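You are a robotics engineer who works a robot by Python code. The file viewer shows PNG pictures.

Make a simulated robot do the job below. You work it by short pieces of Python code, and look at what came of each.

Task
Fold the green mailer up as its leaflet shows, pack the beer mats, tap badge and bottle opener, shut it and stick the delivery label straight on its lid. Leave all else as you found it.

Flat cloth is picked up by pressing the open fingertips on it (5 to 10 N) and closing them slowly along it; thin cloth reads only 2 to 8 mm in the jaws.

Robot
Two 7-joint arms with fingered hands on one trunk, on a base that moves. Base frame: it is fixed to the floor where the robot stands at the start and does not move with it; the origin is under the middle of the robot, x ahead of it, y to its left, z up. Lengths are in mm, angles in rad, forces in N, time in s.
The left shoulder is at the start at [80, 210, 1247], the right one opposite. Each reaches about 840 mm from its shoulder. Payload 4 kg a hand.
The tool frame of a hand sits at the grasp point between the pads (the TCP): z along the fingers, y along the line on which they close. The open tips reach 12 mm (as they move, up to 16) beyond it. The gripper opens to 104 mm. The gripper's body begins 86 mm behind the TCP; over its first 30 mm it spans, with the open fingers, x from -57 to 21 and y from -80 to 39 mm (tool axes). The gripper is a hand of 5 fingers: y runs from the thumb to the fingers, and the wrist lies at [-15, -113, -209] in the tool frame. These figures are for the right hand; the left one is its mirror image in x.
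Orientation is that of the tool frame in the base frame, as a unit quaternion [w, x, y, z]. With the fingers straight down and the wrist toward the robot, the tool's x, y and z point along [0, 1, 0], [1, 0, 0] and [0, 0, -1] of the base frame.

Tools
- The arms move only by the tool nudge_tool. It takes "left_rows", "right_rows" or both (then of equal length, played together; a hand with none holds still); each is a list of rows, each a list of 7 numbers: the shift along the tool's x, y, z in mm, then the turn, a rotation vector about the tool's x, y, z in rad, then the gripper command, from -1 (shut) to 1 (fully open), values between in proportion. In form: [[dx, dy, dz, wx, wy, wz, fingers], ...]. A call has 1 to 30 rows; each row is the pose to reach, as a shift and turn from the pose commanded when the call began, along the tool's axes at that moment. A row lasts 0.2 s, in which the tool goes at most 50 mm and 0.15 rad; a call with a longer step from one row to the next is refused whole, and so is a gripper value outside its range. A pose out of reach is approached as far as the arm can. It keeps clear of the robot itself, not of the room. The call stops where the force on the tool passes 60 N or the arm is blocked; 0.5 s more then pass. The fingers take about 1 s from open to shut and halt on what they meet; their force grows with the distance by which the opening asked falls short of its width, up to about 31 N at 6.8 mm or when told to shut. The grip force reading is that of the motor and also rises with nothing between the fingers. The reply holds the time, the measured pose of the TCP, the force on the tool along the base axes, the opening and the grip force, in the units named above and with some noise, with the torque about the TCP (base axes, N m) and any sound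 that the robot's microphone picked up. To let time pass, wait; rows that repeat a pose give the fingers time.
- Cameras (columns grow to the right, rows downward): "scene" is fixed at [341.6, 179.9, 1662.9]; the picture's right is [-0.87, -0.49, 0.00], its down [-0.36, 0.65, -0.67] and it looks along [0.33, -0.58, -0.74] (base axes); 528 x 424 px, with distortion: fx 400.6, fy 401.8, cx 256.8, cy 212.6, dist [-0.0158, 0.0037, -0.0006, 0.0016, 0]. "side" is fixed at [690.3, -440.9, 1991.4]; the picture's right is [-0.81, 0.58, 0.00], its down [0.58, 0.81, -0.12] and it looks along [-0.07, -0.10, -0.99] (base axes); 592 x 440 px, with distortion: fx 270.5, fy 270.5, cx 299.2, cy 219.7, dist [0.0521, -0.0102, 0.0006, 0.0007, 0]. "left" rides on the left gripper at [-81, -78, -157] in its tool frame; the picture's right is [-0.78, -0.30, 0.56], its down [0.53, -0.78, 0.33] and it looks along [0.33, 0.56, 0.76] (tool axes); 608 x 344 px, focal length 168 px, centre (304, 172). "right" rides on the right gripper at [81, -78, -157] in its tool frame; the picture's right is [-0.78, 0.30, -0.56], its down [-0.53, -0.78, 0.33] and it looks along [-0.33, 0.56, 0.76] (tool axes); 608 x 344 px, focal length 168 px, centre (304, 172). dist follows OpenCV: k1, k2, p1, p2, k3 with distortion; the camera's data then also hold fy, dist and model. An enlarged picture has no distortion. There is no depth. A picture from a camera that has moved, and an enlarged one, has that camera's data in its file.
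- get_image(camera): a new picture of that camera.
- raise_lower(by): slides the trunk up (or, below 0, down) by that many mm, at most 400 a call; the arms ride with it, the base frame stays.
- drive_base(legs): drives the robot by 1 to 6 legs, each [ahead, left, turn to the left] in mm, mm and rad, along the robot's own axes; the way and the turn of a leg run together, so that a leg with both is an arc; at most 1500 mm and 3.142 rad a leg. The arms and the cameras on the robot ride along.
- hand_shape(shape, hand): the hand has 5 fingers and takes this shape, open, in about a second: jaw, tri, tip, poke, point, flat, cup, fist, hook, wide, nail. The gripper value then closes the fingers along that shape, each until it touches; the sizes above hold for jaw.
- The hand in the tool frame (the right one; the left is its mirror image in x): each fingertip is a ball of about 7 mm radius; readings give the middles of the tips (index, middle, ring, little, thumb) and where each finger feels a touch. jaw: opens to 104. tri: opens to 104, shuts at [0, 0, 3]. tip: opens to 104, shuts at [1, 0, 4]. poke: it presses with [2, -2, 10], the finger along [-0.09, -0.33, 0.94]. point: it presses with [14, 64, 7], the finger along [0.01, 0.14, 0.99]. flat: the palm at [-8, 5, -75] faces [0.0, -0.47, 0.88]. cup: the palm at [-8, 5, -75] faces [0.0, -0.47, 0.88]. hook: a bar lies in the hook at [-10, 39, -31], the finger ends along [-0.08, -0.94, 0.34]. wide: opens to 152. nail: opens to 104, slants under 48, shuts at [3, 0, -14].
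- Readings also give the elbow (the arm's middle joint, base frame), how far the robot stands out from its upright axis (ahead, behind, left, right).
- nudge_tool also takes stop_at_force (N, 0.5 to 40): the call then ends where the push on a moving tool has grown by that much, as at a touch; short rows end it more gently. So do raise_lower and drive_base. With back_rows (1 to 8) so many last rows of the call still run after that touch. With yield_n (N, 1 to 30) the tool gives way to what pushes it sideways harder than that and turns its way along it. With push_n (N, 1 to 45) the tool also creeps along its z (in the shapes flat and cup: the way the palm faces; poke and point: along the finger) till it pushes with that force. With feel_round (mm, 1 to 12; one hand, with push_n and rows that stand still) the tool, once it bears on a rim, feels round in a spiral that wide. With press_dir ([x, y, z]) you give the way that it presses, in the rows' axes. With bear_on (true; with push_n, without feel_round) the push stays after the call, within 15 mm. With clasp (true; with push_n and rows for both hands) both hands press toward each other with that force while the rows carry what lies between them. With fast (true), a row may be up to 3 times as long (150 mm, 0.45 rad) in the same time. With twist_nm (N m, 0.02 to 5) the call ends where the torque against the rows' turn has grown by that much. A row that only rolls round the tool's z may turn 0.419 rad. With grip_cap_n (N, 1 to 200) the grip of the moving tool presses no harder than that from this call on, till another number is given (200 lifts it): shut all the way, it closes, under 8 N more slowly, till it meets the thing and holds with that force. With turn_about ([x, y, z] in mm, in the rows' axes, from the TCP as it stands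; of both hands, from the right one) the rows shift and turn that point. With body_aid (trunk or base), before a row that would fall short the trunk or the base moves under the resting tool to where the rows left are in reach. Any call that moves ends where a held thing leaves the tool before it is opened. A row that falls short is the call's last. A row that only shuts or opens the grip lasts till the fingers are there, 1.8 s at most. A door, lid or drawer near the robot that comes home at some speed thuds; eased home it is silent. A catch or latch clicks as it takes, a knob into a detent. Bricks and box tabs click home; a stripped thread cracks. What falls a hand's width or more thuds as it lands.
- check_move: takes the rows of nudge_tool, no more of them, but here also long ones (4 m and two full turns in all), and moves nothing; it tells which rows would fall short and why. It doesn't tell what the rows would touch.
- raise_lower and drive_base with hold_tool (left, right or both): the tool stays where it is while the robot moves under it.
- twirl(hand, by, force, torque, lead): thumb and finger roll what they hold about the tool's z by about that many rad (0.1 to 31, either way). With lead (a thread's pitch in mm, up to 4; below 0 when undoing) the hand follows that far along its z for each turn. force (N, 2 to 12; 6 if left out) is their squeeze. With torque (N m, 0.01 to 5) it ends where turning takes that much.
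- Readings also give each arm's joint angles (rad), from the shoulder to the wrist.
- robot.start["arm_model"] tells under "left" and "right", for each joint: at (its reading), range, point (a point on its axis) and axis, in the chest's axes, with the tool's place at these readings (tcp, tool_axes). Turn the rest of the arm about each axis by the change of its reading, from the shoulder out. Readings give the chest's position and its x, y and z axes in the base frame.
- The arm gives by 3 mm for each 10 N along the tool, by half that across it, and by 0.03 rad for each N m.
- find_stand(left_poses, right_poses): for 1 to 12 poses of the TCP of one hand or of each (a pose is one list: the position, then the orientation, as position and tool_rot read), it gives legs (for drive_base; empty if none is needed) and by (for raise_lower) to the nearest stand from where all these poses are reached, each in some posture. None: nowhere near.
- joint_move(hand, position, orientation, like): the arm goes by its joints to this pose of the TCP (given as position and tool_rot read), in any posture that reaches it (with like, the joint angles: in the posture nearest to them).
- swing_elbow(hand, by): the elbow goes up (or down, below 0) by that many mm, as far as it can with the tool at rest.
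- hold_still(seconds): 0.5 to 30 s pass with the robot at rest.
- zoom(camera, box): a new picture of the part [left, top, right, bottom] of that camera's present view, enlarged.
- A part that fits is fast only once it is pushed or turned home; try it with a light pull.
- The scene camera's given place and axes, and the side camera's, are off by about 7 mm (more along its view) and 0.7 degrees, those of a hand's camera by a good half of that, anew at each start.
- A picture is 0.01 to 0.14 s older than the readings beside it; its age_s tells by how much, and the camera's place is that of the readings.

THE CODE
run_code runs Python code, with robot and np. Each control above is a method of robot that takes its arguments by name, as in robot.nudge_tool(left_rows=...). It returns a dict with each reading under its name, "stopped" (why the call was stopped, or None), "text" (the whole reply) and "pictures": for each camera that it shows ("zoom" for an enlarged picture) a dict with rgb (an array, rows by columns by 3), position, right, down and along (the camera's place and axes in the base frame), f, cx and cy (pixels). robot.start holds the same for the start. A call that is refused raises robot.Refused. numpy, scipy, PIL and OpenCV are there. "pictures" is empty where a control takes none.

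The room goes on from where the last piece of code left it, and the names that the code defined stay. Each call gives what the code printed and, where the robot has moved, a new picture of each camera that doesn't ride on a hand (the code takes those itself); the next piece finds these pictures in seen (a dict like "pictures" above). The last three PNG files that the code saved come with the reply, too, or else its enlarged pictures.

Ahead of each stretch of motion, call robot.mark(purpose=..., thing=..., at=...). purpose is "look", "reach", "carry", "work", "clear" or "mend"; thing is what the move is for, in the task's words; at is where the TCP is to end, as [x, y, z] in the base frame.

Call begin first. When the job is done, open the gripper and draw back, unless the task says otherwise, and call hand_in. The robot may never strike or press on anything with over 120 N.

Request:
begin()

```text
The code runs in /workdir/runs/start0.
t: 0.0
left_position: [467.5, -83.8, 1042.6]
left_tool_rot: [-0.002, 0.707, 0.707, -0.001]
left_force: [-0.5, 0.6, 0.4]
left_torque: [0.02, 0.0, 0.01]
left_finger_gap: 104.0
left_grasp_force: 0.0
left_shape: jaw
left_fingertips: [[-6.5, 57.8, 2.9], [11.3, 59.1, 4.8], [27.8, 60.3, 0.6], [43.6, 57.1, -17.7], [0.3, -58.9, 2.1]]
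left_joint angles: [-0.738, 0.787, -0.08, 1.606, -0.415, -1.888, 0.576]
left_elbow: [230.1, 81.5, 1021.5]
right_position: [320.5, -350.6, 990.6]
right_tool_rot: [-0.001, 0.707, 0.707, -0.001]
right_force: [-0.4, -0.5, -0.2]
right_torque: [0.01, -0.01, 0.0]
right_finger_gap: 103.8
right_grasp_force: 0.1
right_shape: jaw
right_fingertips: [[5.9, 58.0, 3.3], [-10.9, 59.2, 3.8], [-27.9, 59.2, 0.0], [-42.9, 56.7, -19.1], [-0.7, -58.5, 2.1]]
right_joint angles: [0.74, 0.188, 0.157, 2.316, 0.517, -2.012, -0.56]
right_elbow: [108.2, -234.7, 951.0]
trunk travel left (down, up): [-622.0, 218.0]
robot x, y, heading: [-4.0, -0.4, 0.003]
stands out: [543.0, 270.0, 300.0, 414.0]
chest position: [2.3, -3.1, 1247.3]
chest axes: [[1.0, 0.0, -0.0019], [0.0, 1.0, 0.0012], [0.0019, -0.0012, 1.0]]
at 0 s; pictures: scene, side
```

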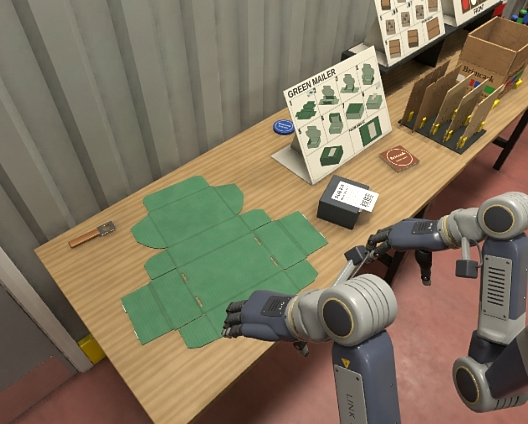

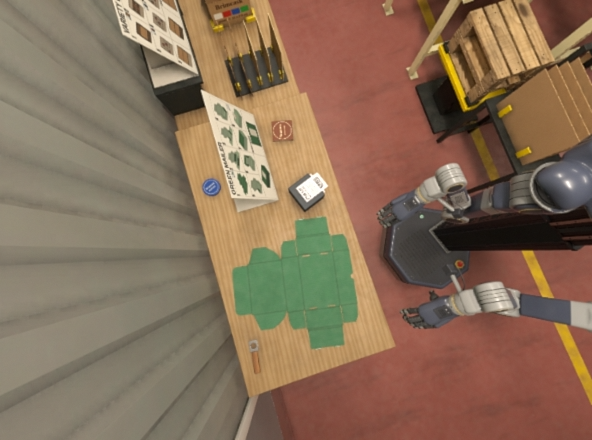

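```python
from PIL import Image
print(robot.start.keys())
for k,v in robot.start.items():
    if k not in ('pictures','text'): print(k, v)
for c,p in robot.start['pictures'].items():
    print(c,{k:v for k,v in p.items() if k!='rgb'})
r=robot.zoom(camera='scene',box=[280,40,400,190])
print(r['text'])
Image.fromarray(r['pictures']['zoom']['rgb']).save('a.png')
r=robot.zoom(camera='scene',box=[110,160,340,360])
Image.fromarray(r['pictures']['zoom']['rgb']).save('b.png')
r=robot.zoom(camera='side',box=[215,205,375,365])
Image.fromarray(r['pictures']['zoom']['rgb']).save('c.png')
print(r['pictures']['zoom']['rgb'].shape)
```

```text
dict_keys(['stopped', 'text', 't', 'left_position', 'left_tool_rot', 'left_force', 'left_torque', 'left_finger_gap', 'left_grasp_force', 'left_shape', 'left_fingertips', 'left_joint angles', 'left_elbow', 'right_position', 'right_tool_rot', 'right_force', 'right_torque', 'right_finger_gap', 'right_grasp_force', 'right_shape', 'right_fingertips', 'right_joint angles', 'right_elbow', 'trunk travel left (down, up)', 'robot x, y, heading', 'stands out', 'chest position', 'chest axes', 'pictures', 'arm_model'])
stopped None
t 0.0
left_position [467.5, -83.8, 1042.6]
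left_tool_rot [-0.002, 0.707, 0.707, -0.001]
left_force [-0.5, 0.6, 0.4]
left_torque [0.02, 0.0, 0.01]
left_finger_gap 104.0
left_grasp_force 0.0
left_shape jaw
left_fingertips [[-6.5, 57.8, 2.9], [11.3, 59.1, 4.8], [27.8, 60.3, 0.6], [43.6, 57.1, -17.7], [0.3, -58.9, 2.1]]
left_joint angles [-0.738, 0.787, -0.08, 1.606, -0.415, -1.888, 0.576]
left_elbow [230.1, 81.5, 1021.5]
right_position [320.5, -350.6, 990.6]
right_tool_rot [-0.001, 0.707, 0.707, -0.001]
right_force [-0.4, -0.5, -0.2]
right_torque [0.01, -0.01, 0.0]
right_finger_gap 103.8
right_grasp_force 0.1
right_shape jaw
right_fingertips [[5.9, 58.0, 3.3], [-10.9, 59.2, 3.8], [-27.9, 59.2, 0.0], [-42.9, 56.7, -19.1], [-0.7, -58.5, 2.1]]
right_joint angles [0.74, 0.188, 0.157, 2.316, 0.517, -2.012, -0.56]
right_elbow [108.2, -234.7, 951.0]
trunk travel left (down, up) [-622.0, 218.0]
robot x, y, heading [-4.0, -0.4, 0.003]
stands out [543.0, 270.0, 300.0, 414.0]
chest position [2.3, -3.1, 1247.3]
chest axes [[1.0, 0.0, -0.0019], [0.0, 1.0, 0.0012], [0.0019, -0.0012, 1.0]]
arm_model {'left': {'at': [-0.73827, 0.78697, -0.08063, 1.605, -0.41591, -1.88845, 0.57526], 'range': [[-1.8675, 1.8675], [-1.15192, 2.16421], [-2.56563, 2.56563], [0.03491, 2.56563], [-2.86234, 2.86234], [-2.00713, 2.00713], [-3.00197, 3.00197]], 'point': [[77.5, 211.5, 70.0], [77.7, 211.4, 0.0], [124.9, 168.5, -63.4], [225.9, 78.8, -225.5], [258.0, 39.2, -141.7], [349.1, -66.0, 7.4], [391.3, -66.1, -48.4]], 'axis': [[-0.0019, 0.0012, 1.0], [-0.6731, -0.7396, -0.0004], [-0.5251, 0.4775, 0.7045], [-0.7129, -0.6989, -0.0576], [-0.4466, 0.5158, -0.7311], [-0.4336, -0.8395, -0.3274], [-0.604, 0.001, 0.797]], 'slides': [False, False, False, False, False, False, False], 'tcp': [463.1, -81.3, -201.5], 'tool_axes': [[0.0, 1.0, -0.0013], [1.0, 0.0, 0.0027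], [0.0027, -0.0013, -1.0]]}, 'right': {'at': [0.74072, 0.18902, 0.15778, 2.31553, 0.51592, -2.01184, -0.5606], 'range': [[-1.8675, 1.8675], [-1.15192, 2.16421], [-2.56563, 2.56563], [0.03491, 2.56563], [-2.86234, 2.86234], [-2.00713, 2.00713], [-3.00197, 3.00197]], 'point': [[77.5, -208.5, 70.5], [77.7, -208.6, 0.5], [90.3, -220.1, -87.9], [107.6, -231.5, -297.8], [131.2, -265.3, -208.8], [203.1, -363.1, -44.9], [245.4, -363.2, -100.7]], 'axis': [[0.0019, -0.0012, -1.0], [-0.6748, -0.738, -0.0004], [0.1406, -0.128, -0.9818], [-0.7803, -0.6247, -0.0303], [0.3528, -0.4796, 0.8034], [-0.4239, -0.8474, -0.3197], [0.6038, -0.0013, -0.7971]], 'slides': [False, False, False, False, False, False, False], 'tcp': [317.1, -348.4, -253.8], 'tool_axes': [[0.0002, 1.0, -0.0015], [1.0, -0.0001, 0.0025], [0.0025, -0.0015, -1.0]]}}
scene {'position': array([ 341.6,  179.9, 1662.9]), 'right': array([-0.8712, -0.4909,  0.    ]), 'down': array([-0.3641,  0.646 , -0.6709]), 'along': array([ 0.3294, -0.5845, -0.7416]), 'f': 400.6, 'cx': 256.8, 'cy': 212.6, 'fy': 401.8, 'dist': array([-0.0158,  0.0037, -0.0006,  0.0016,  0.    ]), 'model': 'radial', 'age_s': 0.099}
right {'position': array([ 243.5, -269.1, 1149. ]), 'right': array([ 0.2977, -0.7758,  0.5563]), 'down': array([-0.7761, -0.536 , -0.3322]), 'along': array([ 0.556 , -0.3329, -0.7617]), 'f': 168.5, 'cx': 304.0, 'cy': 172.0, 'age_s': 0.119}
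left {'position': array([ 389.2, -164.2, 1201.3]), 'right': array([-0.2965, -0.7755, -0.5574]), 'down': array([-0.7773,  0.535 , -0.3309]), 'along': array([ 0.5549,  0.3352, -0.7615]), 'f': 168.5, 'cx': 304.0, 'cy': 172.0, 'age_s': 0.108}
side {'position': array([ 690.3, -440.9, 1991.4]), 'right': array([-0.8138,  0.5811,  0.    ]), 'down': array([ 0.5766,  0.8076, -0.1235]), 'along': array([-0.0718, -0.1005, -0.9923]), 'f': 270.5, 'cx': 299.2, 'cy': 219.7, 'fy': 270.5, 'dist': array([ 0.0521, -0.0102,  0.0006,  0.0007,  0.    ]), 'model': 'radial', 'age_s': 0.096}
2.83 times; it has an f, cx and cy of its own
(444, 592, 3)
at 0 s; pictures: a.png, b.png, c.png
```

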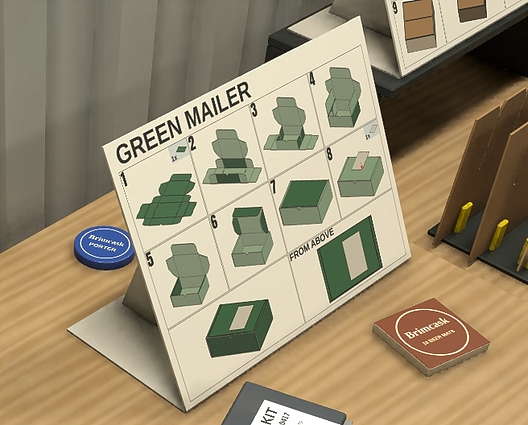

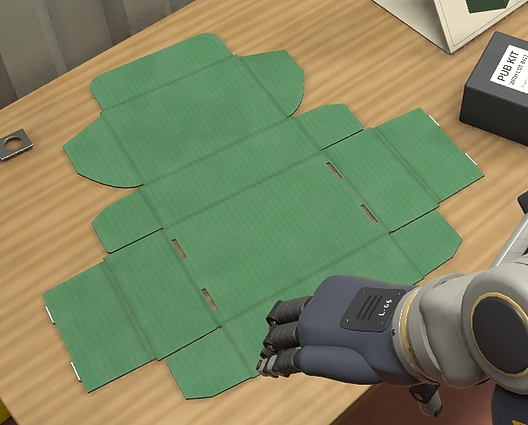

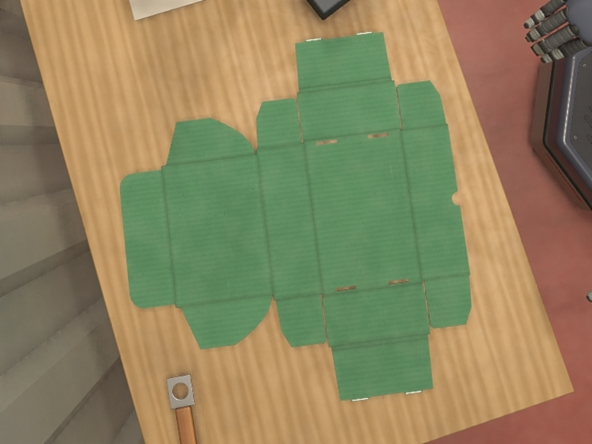

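```python
def zs(cam,box,name,scale=1):
    r=robot.zoom(camera=cam,box=box)
    p=r['pictures']['zoom']
    im=Image.fromarray(p['rgb'])
    if scale!=1: im=im.resize((int(im.width*scale),int(im.height*scale)),Image.LANCZOS)
    im.save(name)
    return p
p=zs('scene',[286,72,346,122],'a.png',2)
p=zs('scene',[326,55,386,105],'b.png',2)
p=zs('scene',[296,102,376,172],'c.png',2)
```

```text
at 0 s; pictures: a.png, b.png, c.png
```

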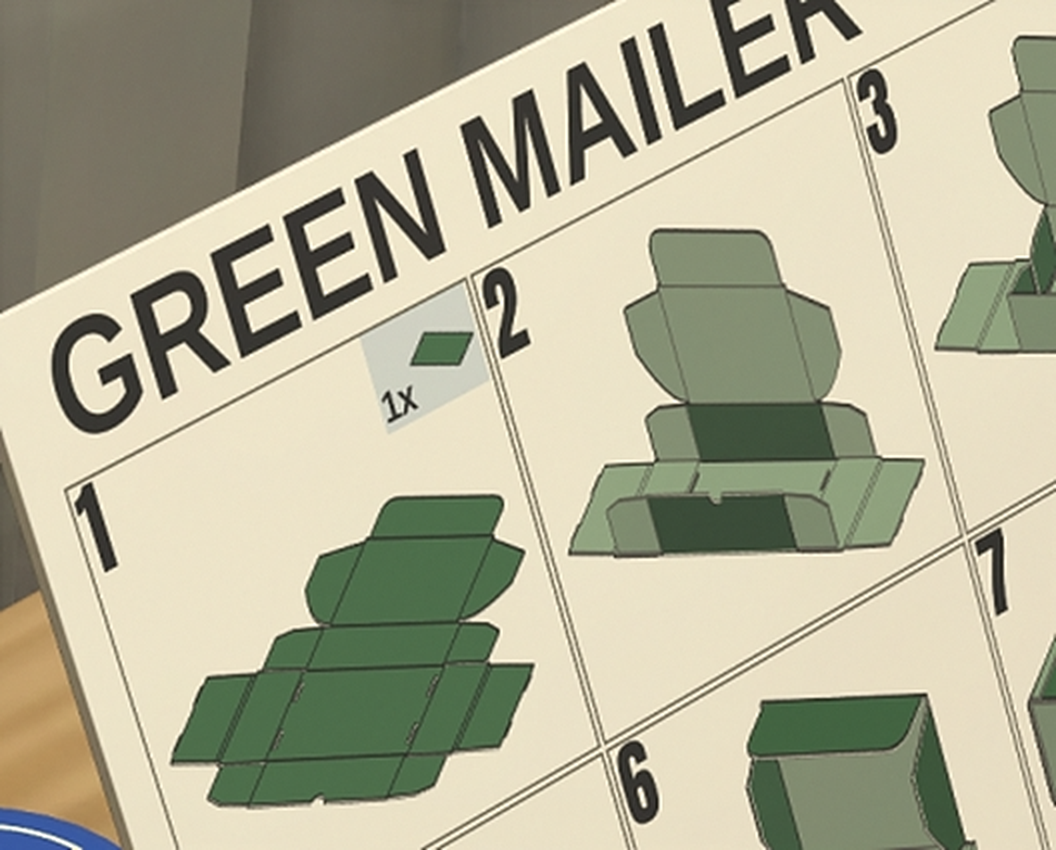

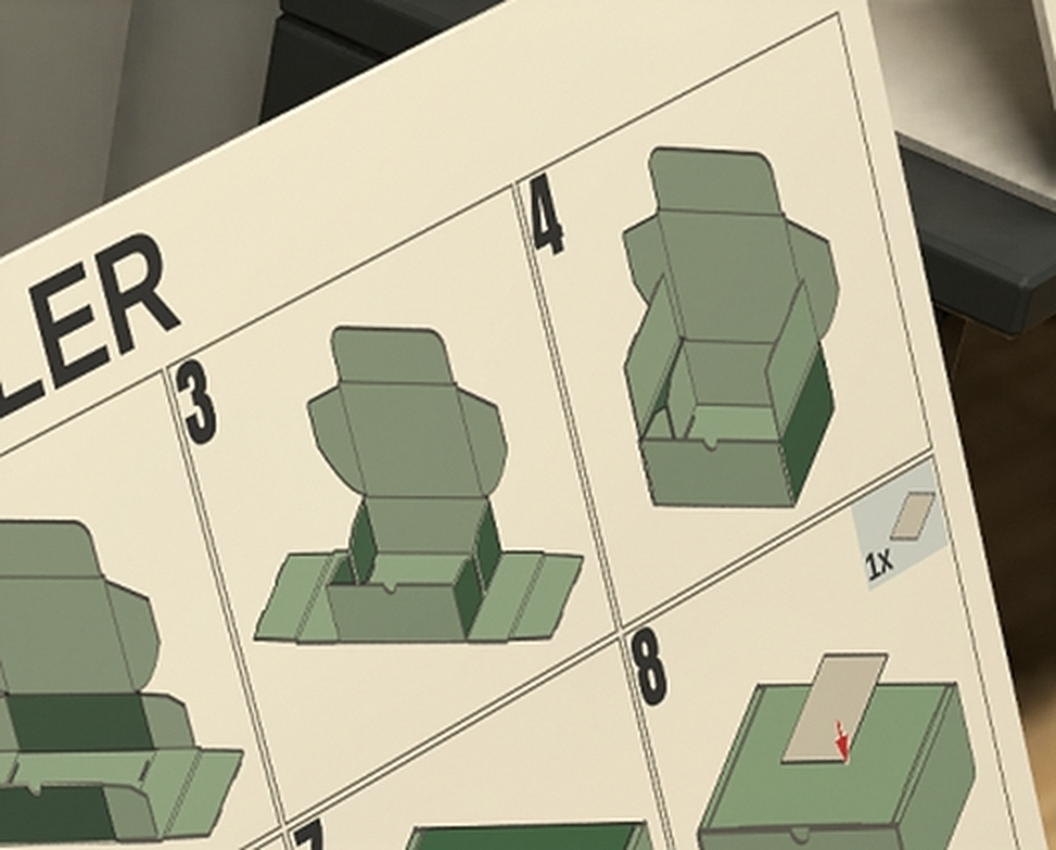

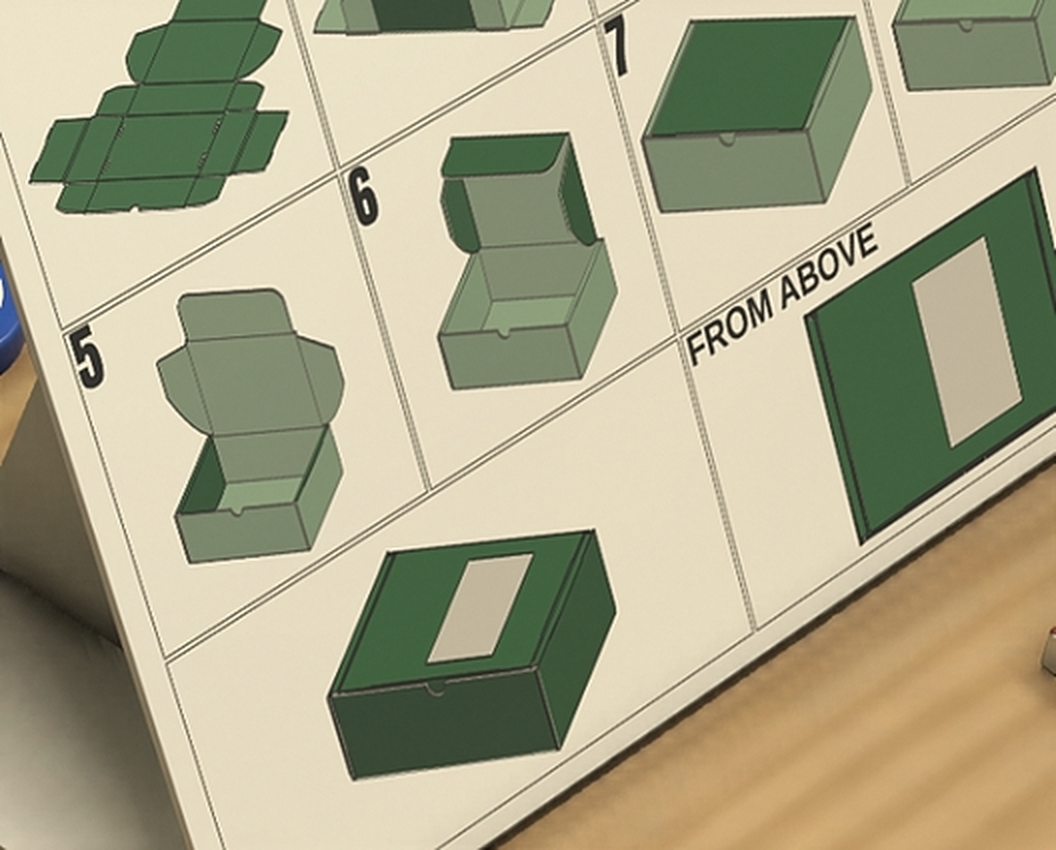

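```python
p=zs('scene',[305,165,395,240],'a.png',2)
p=zs('side',[275,160,345,220],'b.png',2)
p=zs('side',[165,80,405,400],'c.png',2)
```

```text
at 0 s; pictures: a.png, b.png, c.png
```

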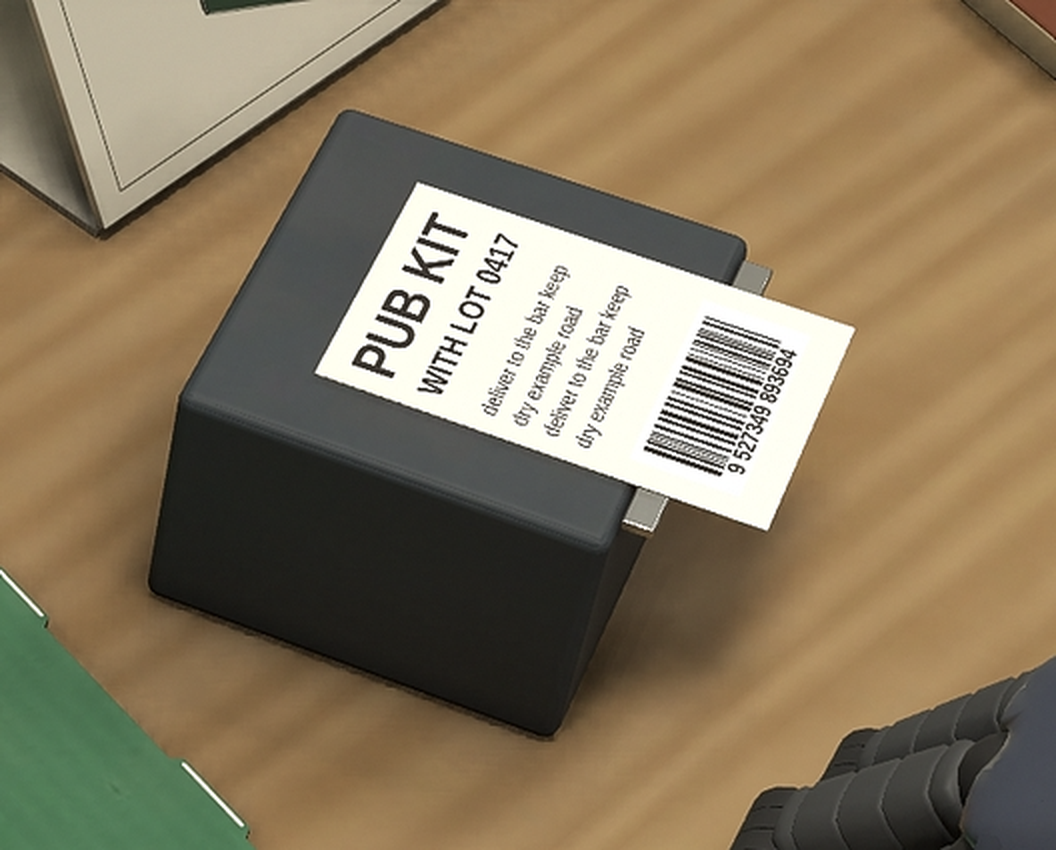

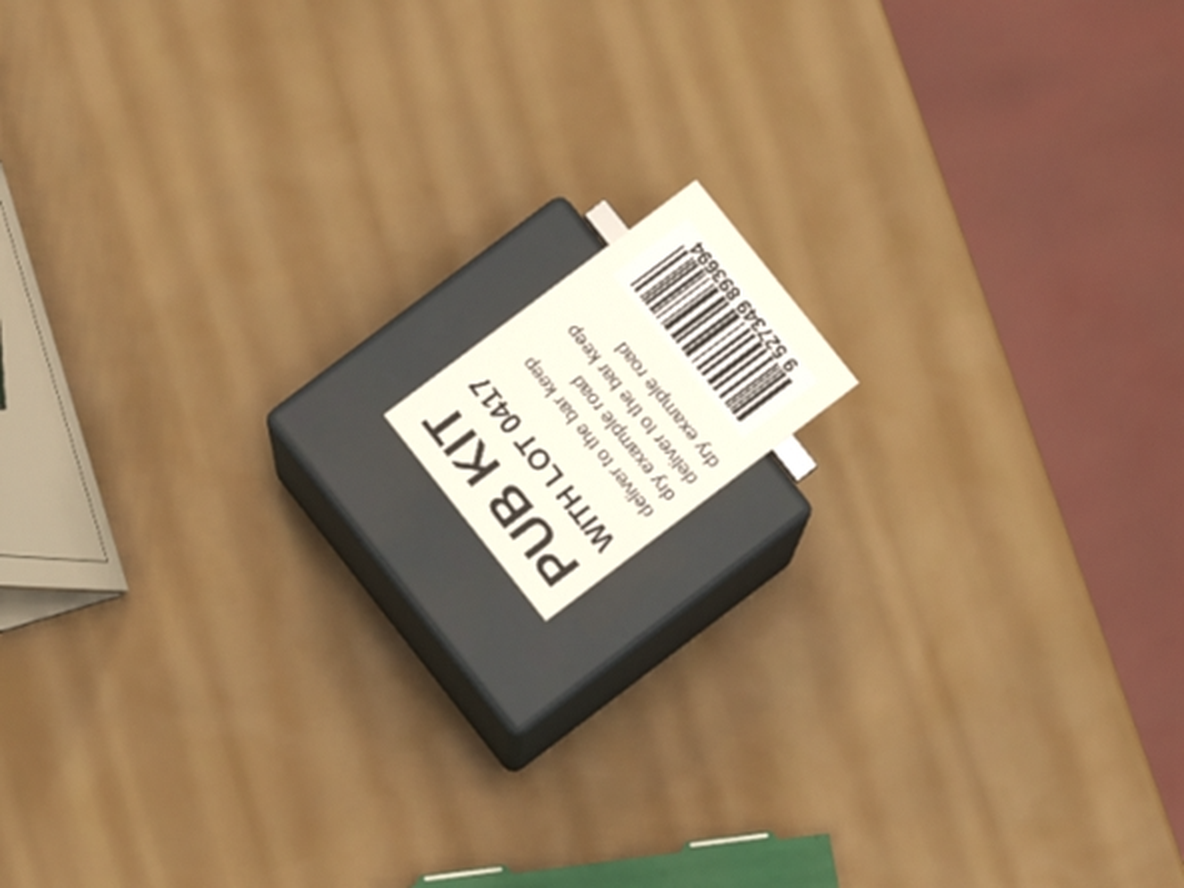

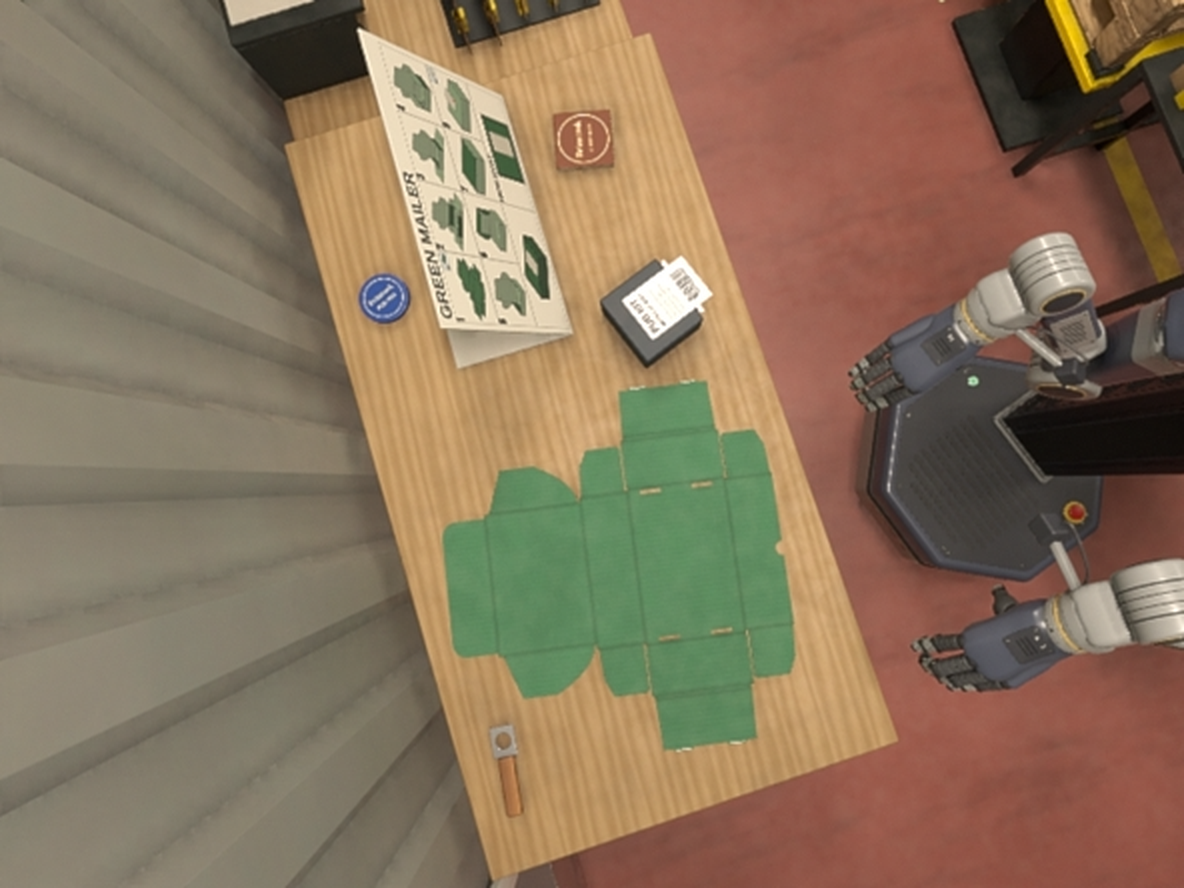

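```python
for c,n in (('left','a.png'),('right','b.png')):
    p=robot.get_image(camera=c)['pictures'][c]
    Image.fromarray(p['rgb']).resize((1216,688),Image.LANCZOS).save(n)
p=zs('scene',[60,205,130,260],'c.png',2)
```

```text
at 0 s; pictures: a.png, b.png, c.png
```

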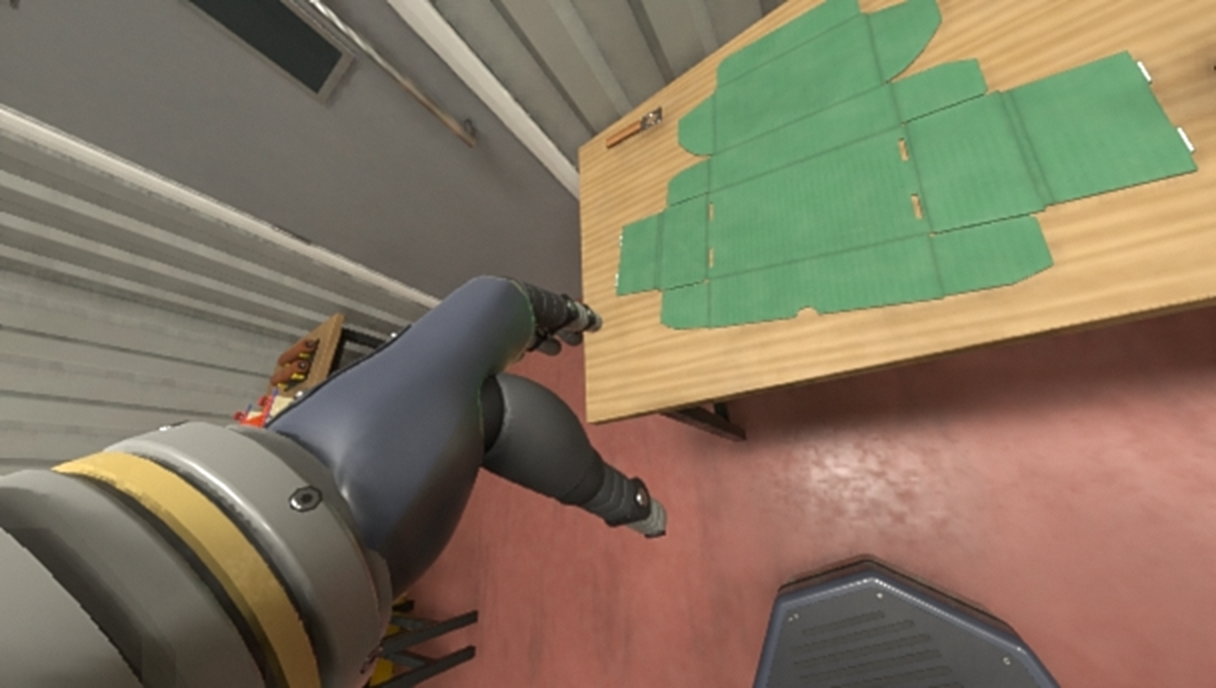

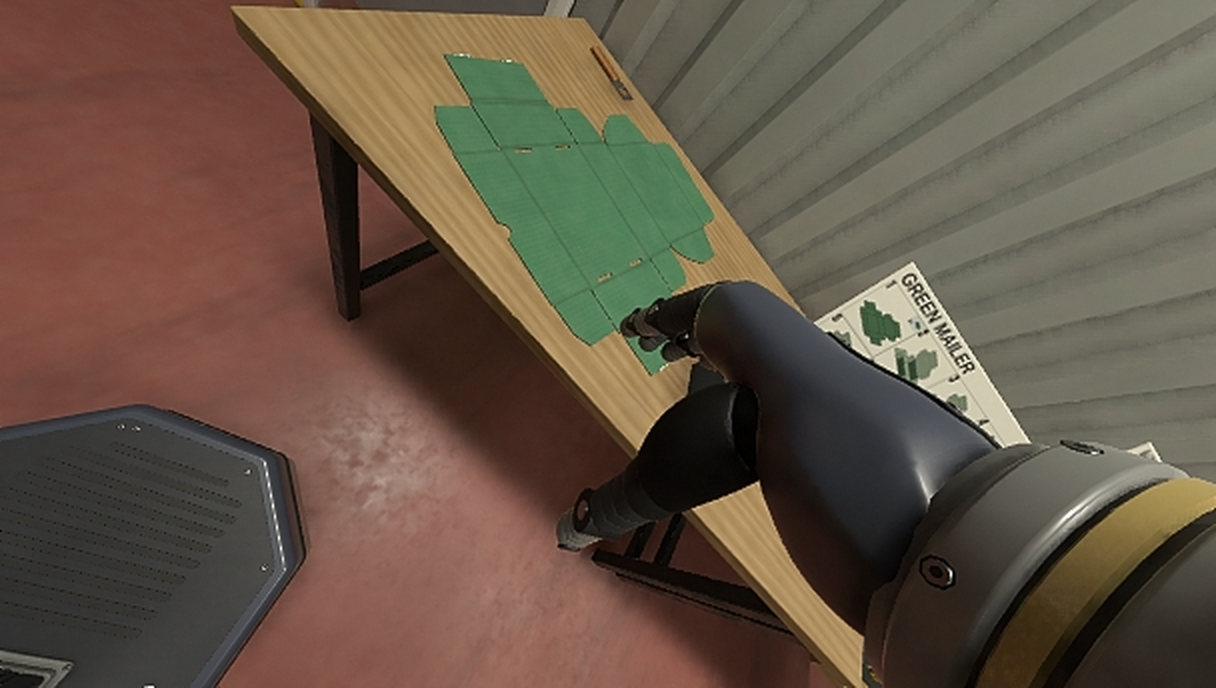

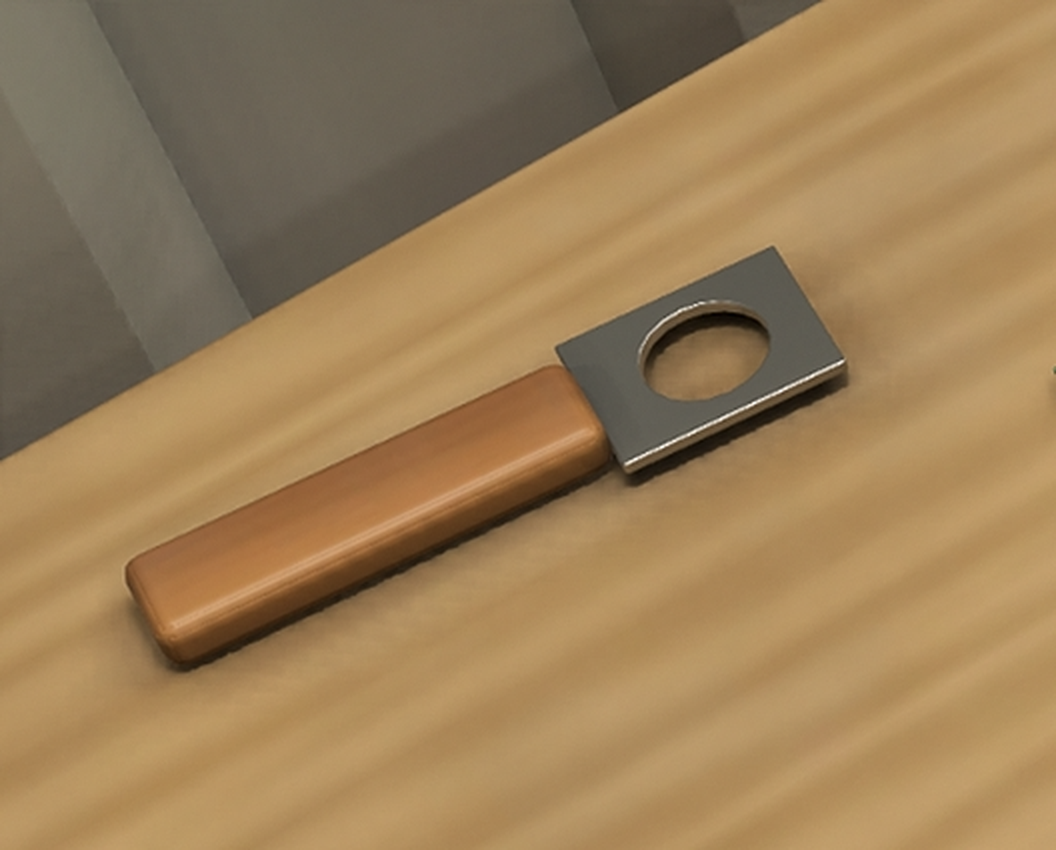

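```python
import cv2, numpy as np
from scipy.spatial.transform import Rotation as Rot
from scipy.optimize import least_squares
np.set_printoptions(precision=2,suppress=True,linewidth=150)
def cam_R(p): 
    R=np.array([p['right'],p['down'],p['along']],float)
    u,s,vt=np.linalg.svd(R); return u@vt
def proj(p,X):
    X=np.atleast_2d(np.array(X,float))
    c=(X-p['position'])@cam_R(p).T
    x=c[:,0]/c[:,2]; y=c[:,1]/c[:,2]
    if 'dist' in p and p['dist'] is not None:
        k1,k2,p1,p2,k3=p['dist']; r2=x*x+y*y; rad=1+k1*r2+k2*r2*r2+k3*r2**3
        x,y=x*rad+2*p1*x*y+p2*(r2+2*x*x), y*rad+p1*(r2+2*y*y)+2*p2*x*y
    return np.stack([p['f']*x+p['cx'],p.get('fy',p['f'])*y+p['cy']],1)
def ray(p,uv):
    u,v=uv
    if 'dist' in p and p['dist'] is not None:
        K=np.array([[p['f'],0,p['cx']],[0,p.get('fy',p['f']),p['cy']],[0,0,1]])
        x,y=cv2.undistortPoints(np.array([[[u,v]]],float),K,np.array(p['dist'],float))[0,0]
    else: x,y=(u-p['cx'])/p['f'],(v-p['cy'])/p.get('fy',p['f'])
    d=cam_R(p).T@np.array([x,y,1]); return np.array(p['position'],float),d/np.linalg.norm(d)
def onz(p,uv,z):
    o,d=ray(p,uv); return o+d*(z-o[2])/d[2]
def tri(*obs):
    A=np.zeros((3,3));b=np.zeros(3);rs=[]
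    for p,uv in obs:
        o,d=ray(p,uv);M=np.eye(3)-np.outer(d,d);A+=M;b+=M@o;rs.append((o,M))
    X=np.linalg.solve(A,b); return X,[round(float(np.linalg.norm(M@(X-o))),1) for o,M in rs]
P0={c:robot.get_image(camera=c)['pictures'][c] for c in ('scene','side','left','right')}
zsc=robot.zoom(camera='scene',box=[110,160,340,360])['pictures']['zoom']
zsi=robot.zoom(camera='side',box=[215,205,375,365])['pictures']['zoom']
print({k:v for k,v in zsc.items() if k!='rgb'})
print({k:v for k,v in zsi.items() if k!='rgb'})
pairs=[((43,294),(341,400),(617/2,294/2),(517/2,62/2)),((89,392),(432,389),(617/2,295/2),(445/2,55/2)),((421,108),(296,42),None,None),((484,177),(384,32),None,None),((288,50),(176,122),None,None),((64,148),(201,349),None,None)]
for a,b,_,_ in pairs: print(tri((zsc,a),(zsi,b)))
print(tri((zsc,(484,177)),(zsi,(384,32)),(P0['left'],(1196/2,170/2))))
print(tri((zsc,(89,392)),(zsi,(432,389)),(P0['left'],(617/2,295/2)),(P0['right'],(445/2,55/2))))
```

```text
{'position': array([ 341.6,  179.9, 1662.9]), 'right': array([-0.87, -0.49,  0.  ]), 'down': array([-0.36,  0.65, -0.67]), 'along': array([ 0.33, -0.58, -0.74]), 'f': 849.3, 'cx': 332.2, 'cy': 111.4, 'age_s': 0.099}
{'position': array([ 690.3, -440.9, 1991.4]), 'right': array([-0.81,  0.58,  0.  ]), 'down': array([ 0.58,  0.81, -0.12]), 'along': array([-0.07, -0.1 , -0.99]), 'f': 760.6, 'cx': 307.6, 'cy': 41.2, 'age_s': 0.096}
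(array([877.57, -92.65, 795.95]), [0.1, 0.1])
(array([756.11, -26.93, 795.14]), [1.6, 1.6])
(array([ 621.31, -570.72,  795.43]), [2.0, 2.0])
(array([ 498.72, -502.52,  794.67]), [2.5, 2.5])
(array([ 844.69, -578.47,  794.66]), [0.8, 0.8])
(array([1007.49, -274.2 ,  791.66]), [0.1, 0.1])
(array([ 500.22, -501.53,  795.58]), [1.0, 4.1, 3.2])
(array([757.24, -28.88, 793.71]), [1.8, 3.3, 3.1, 0.9])
at 0 s; pictures: 018_zoom.png, 019_zoom.png
```

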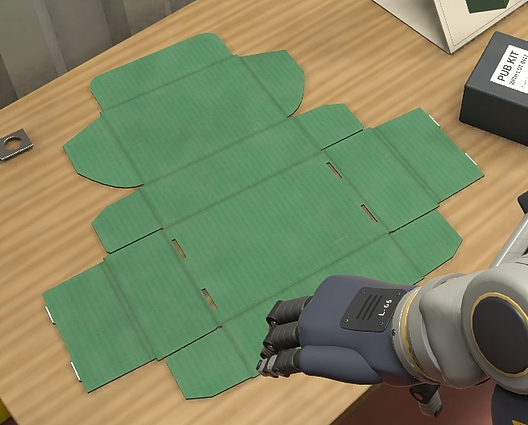

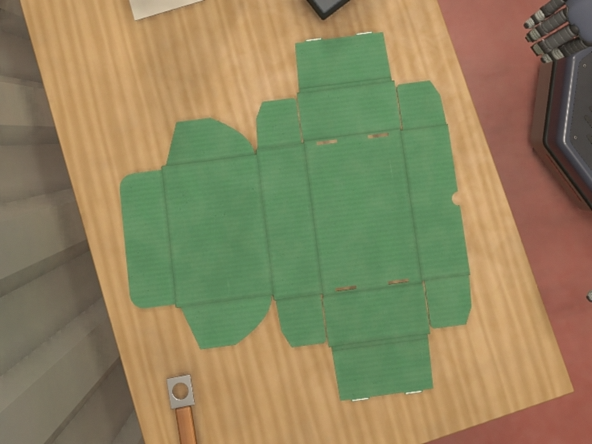

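```python
from PIL import ImageDraw
def frame(o,ang):
    c,s=np.cos(ang),np.sin(ang)
    return np.array(o,float),np.array([[c,-s,0],[s,c,0],[0,0,1]])
def ortho(cam,F,xr,yr,z,s=2.0,tiles=(1,1),grid=20,base=None):
    # picture: up = +x of the frame, left = +y
    o,R=F
    xs=np.arange(xr[1],xr[0],-1/s); ys=np.arange(yr[1],yr[0],-1/s)
    XX,YY=np.meshgrid(xs,ys,indexing='ij')
    W=(np.stack([XX,YY,np.zeros_like(XX)],-1).reshape(-1,3)@R.T+[o[0],o[1],0]); W[:,2]=z
    W=W.reshape(len(xs),len(ys),3)
    p0=robot.get_image(camera=cam)['pictures'][cam]
    out=np.zeros((len(xs),len(ys),3),np.uint8)
    H,Wd=p0['rgb'].shape[:2]
    for ii in np.array_split(np.arange(len(xs)),tiles[0]):
        for jj in np.array_split(np.arange(len(ys)),tiles[1]):
            w=W[ii[0]:ii[-1]+1,jj[0]:jj[-1]+1]
            uv=proj(p0,w.reshape(-1,3))
            b=[max(0,int(uv[:,0].min())-3),max(0,int(uv[:,1].min())-3),min(Wd,int(uv[:,0].max())+4),min(H,int(uv[:,1].max())+4)]
            if b[2]-b[0]<4 or b[3]-b[1]<4: continue
            p=robot.zoom(camera=cam,box=b)['pictures']['zoom']
            p=fix(cam,p)
            uv=proj(p,w.reshape(-1,3)).reshape(w.shape[0],w.shape[1],2).astype(np.float32)
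            out[ii[0]:ii[-1]+1,jj[0]:jj[-1]+1]=cv2.remap(p['rgb'],uv[...,0],uv[...,1],cv2.INTER_CUBIC)
    im=Image.fromarray(out); d=ImageDraw.Draw(im,'RGBA')
    if grid:
        for x in range(int(np.ceil(xr[0]/grid))*grid,int(xr[1]),grid):
            v=(xr[1]-x)*s; d.line([(0,v),(im.width,v)],fill=(255,255,255,55)); d.text((2,v-10),str(x),fill=(255,255,0,255))
        for y in range(int(np.ceil(yr[0]/grid))*grid,int(yr[1]),grid):
            u=(yr[1]-y)*s; d.line([(u,0),(u,im.height)],fill=(255,255,255,55)); d.text((u+2,2),str(y),fill=(255,255,0,255))
    return im
def fix(cam,p): return p
F0=frame([688.5,-298,0],np.radians(-28.4))
ortho('side',F0,(-200,400),(-320,320),795,2,(3,3)).save('a.png')
ortho('scene',F0,(-200,400),(-320,320),795,2,(3,3)).save('b.png')
```

```text
at 0 s; pictures: a.png, b.png
```

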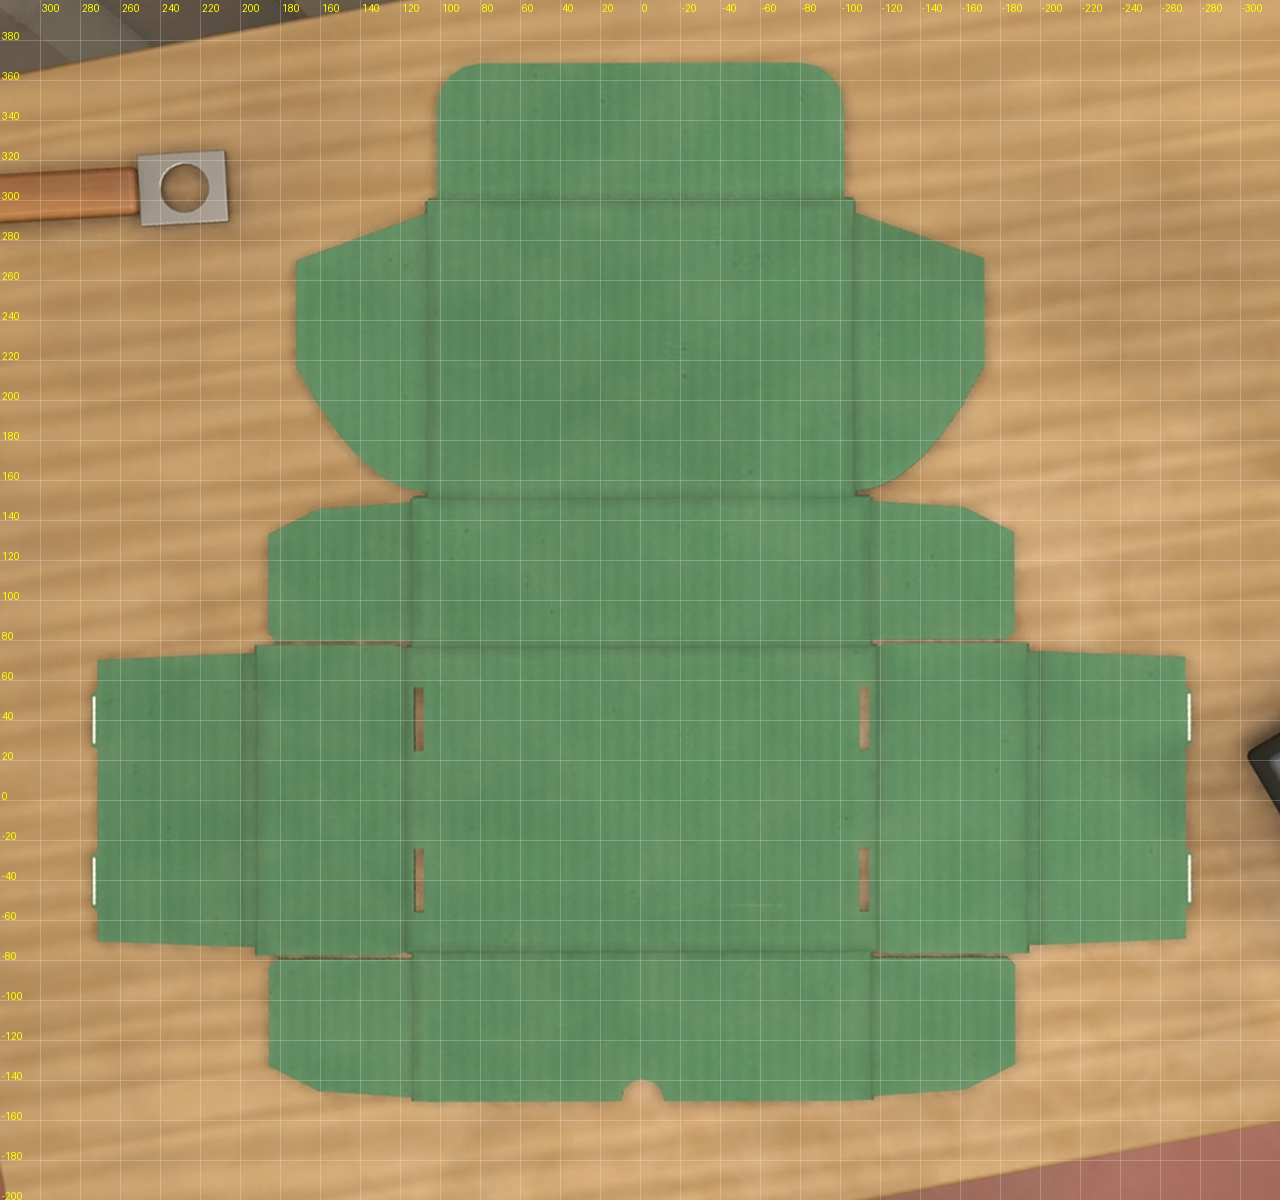

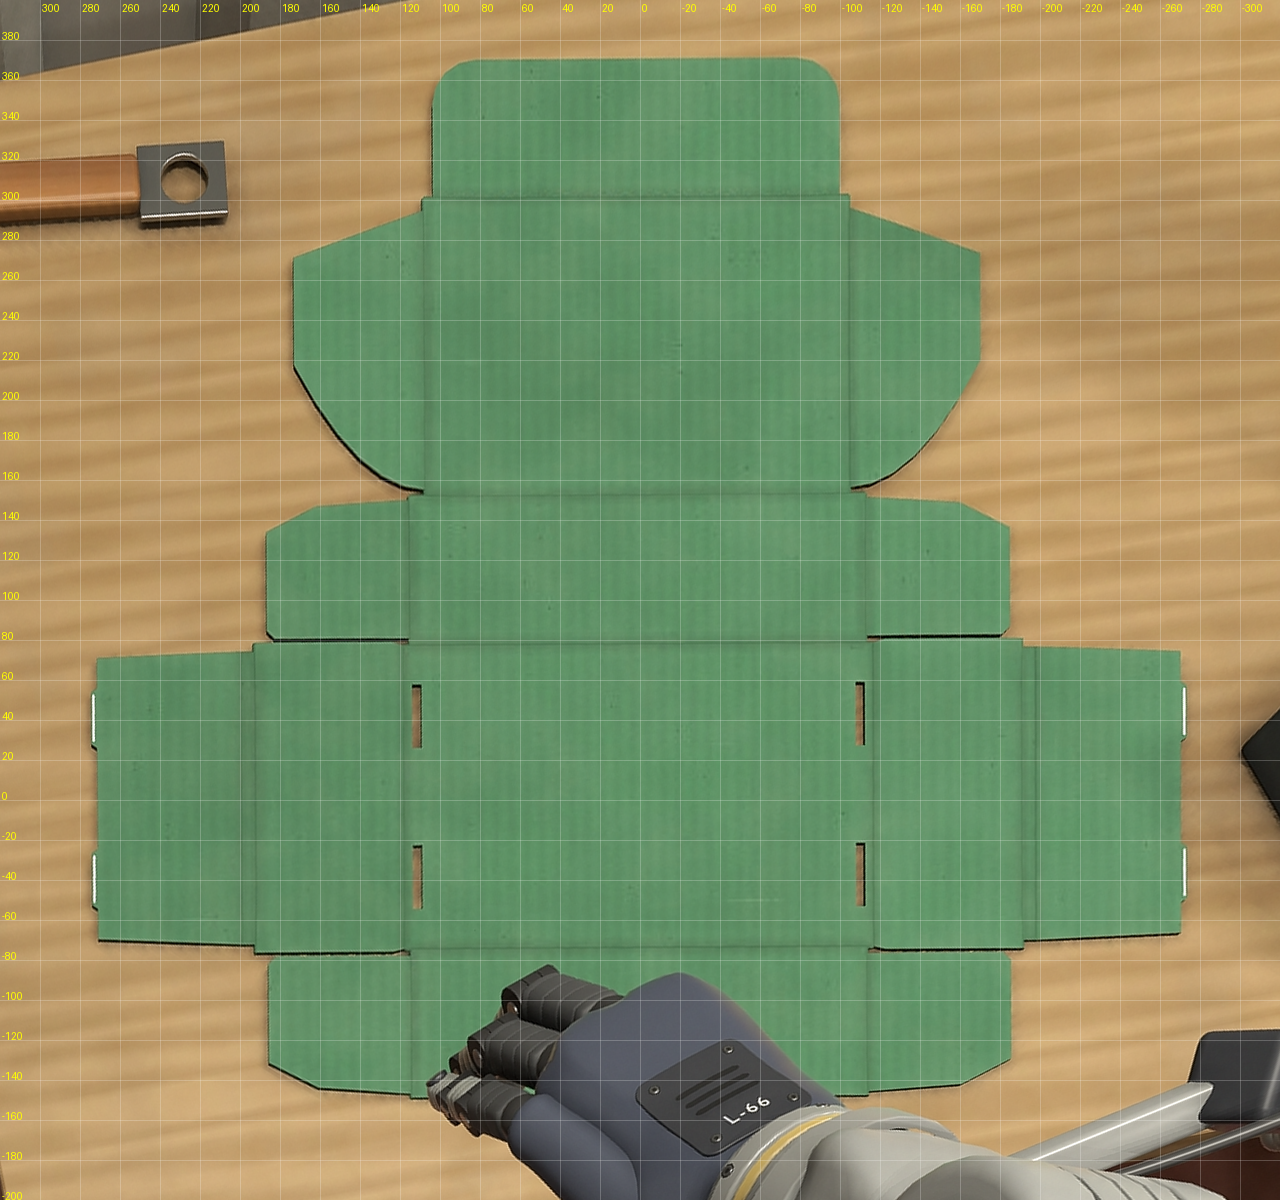

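```python
FW=frame([0,0,0],0)
ortho('side',FW,(100,1300),(-1300,300),793,0.9,(3,3),grid=100).save('a.png')
p=zs('scene',[370,135,430,185],'b.png',2); zm1=p
p=zs('scene',[262,108,306,144],'c.png',2); zb1=p
```

```text
at 0 s; pictures: a.png, b.png, c.png
```

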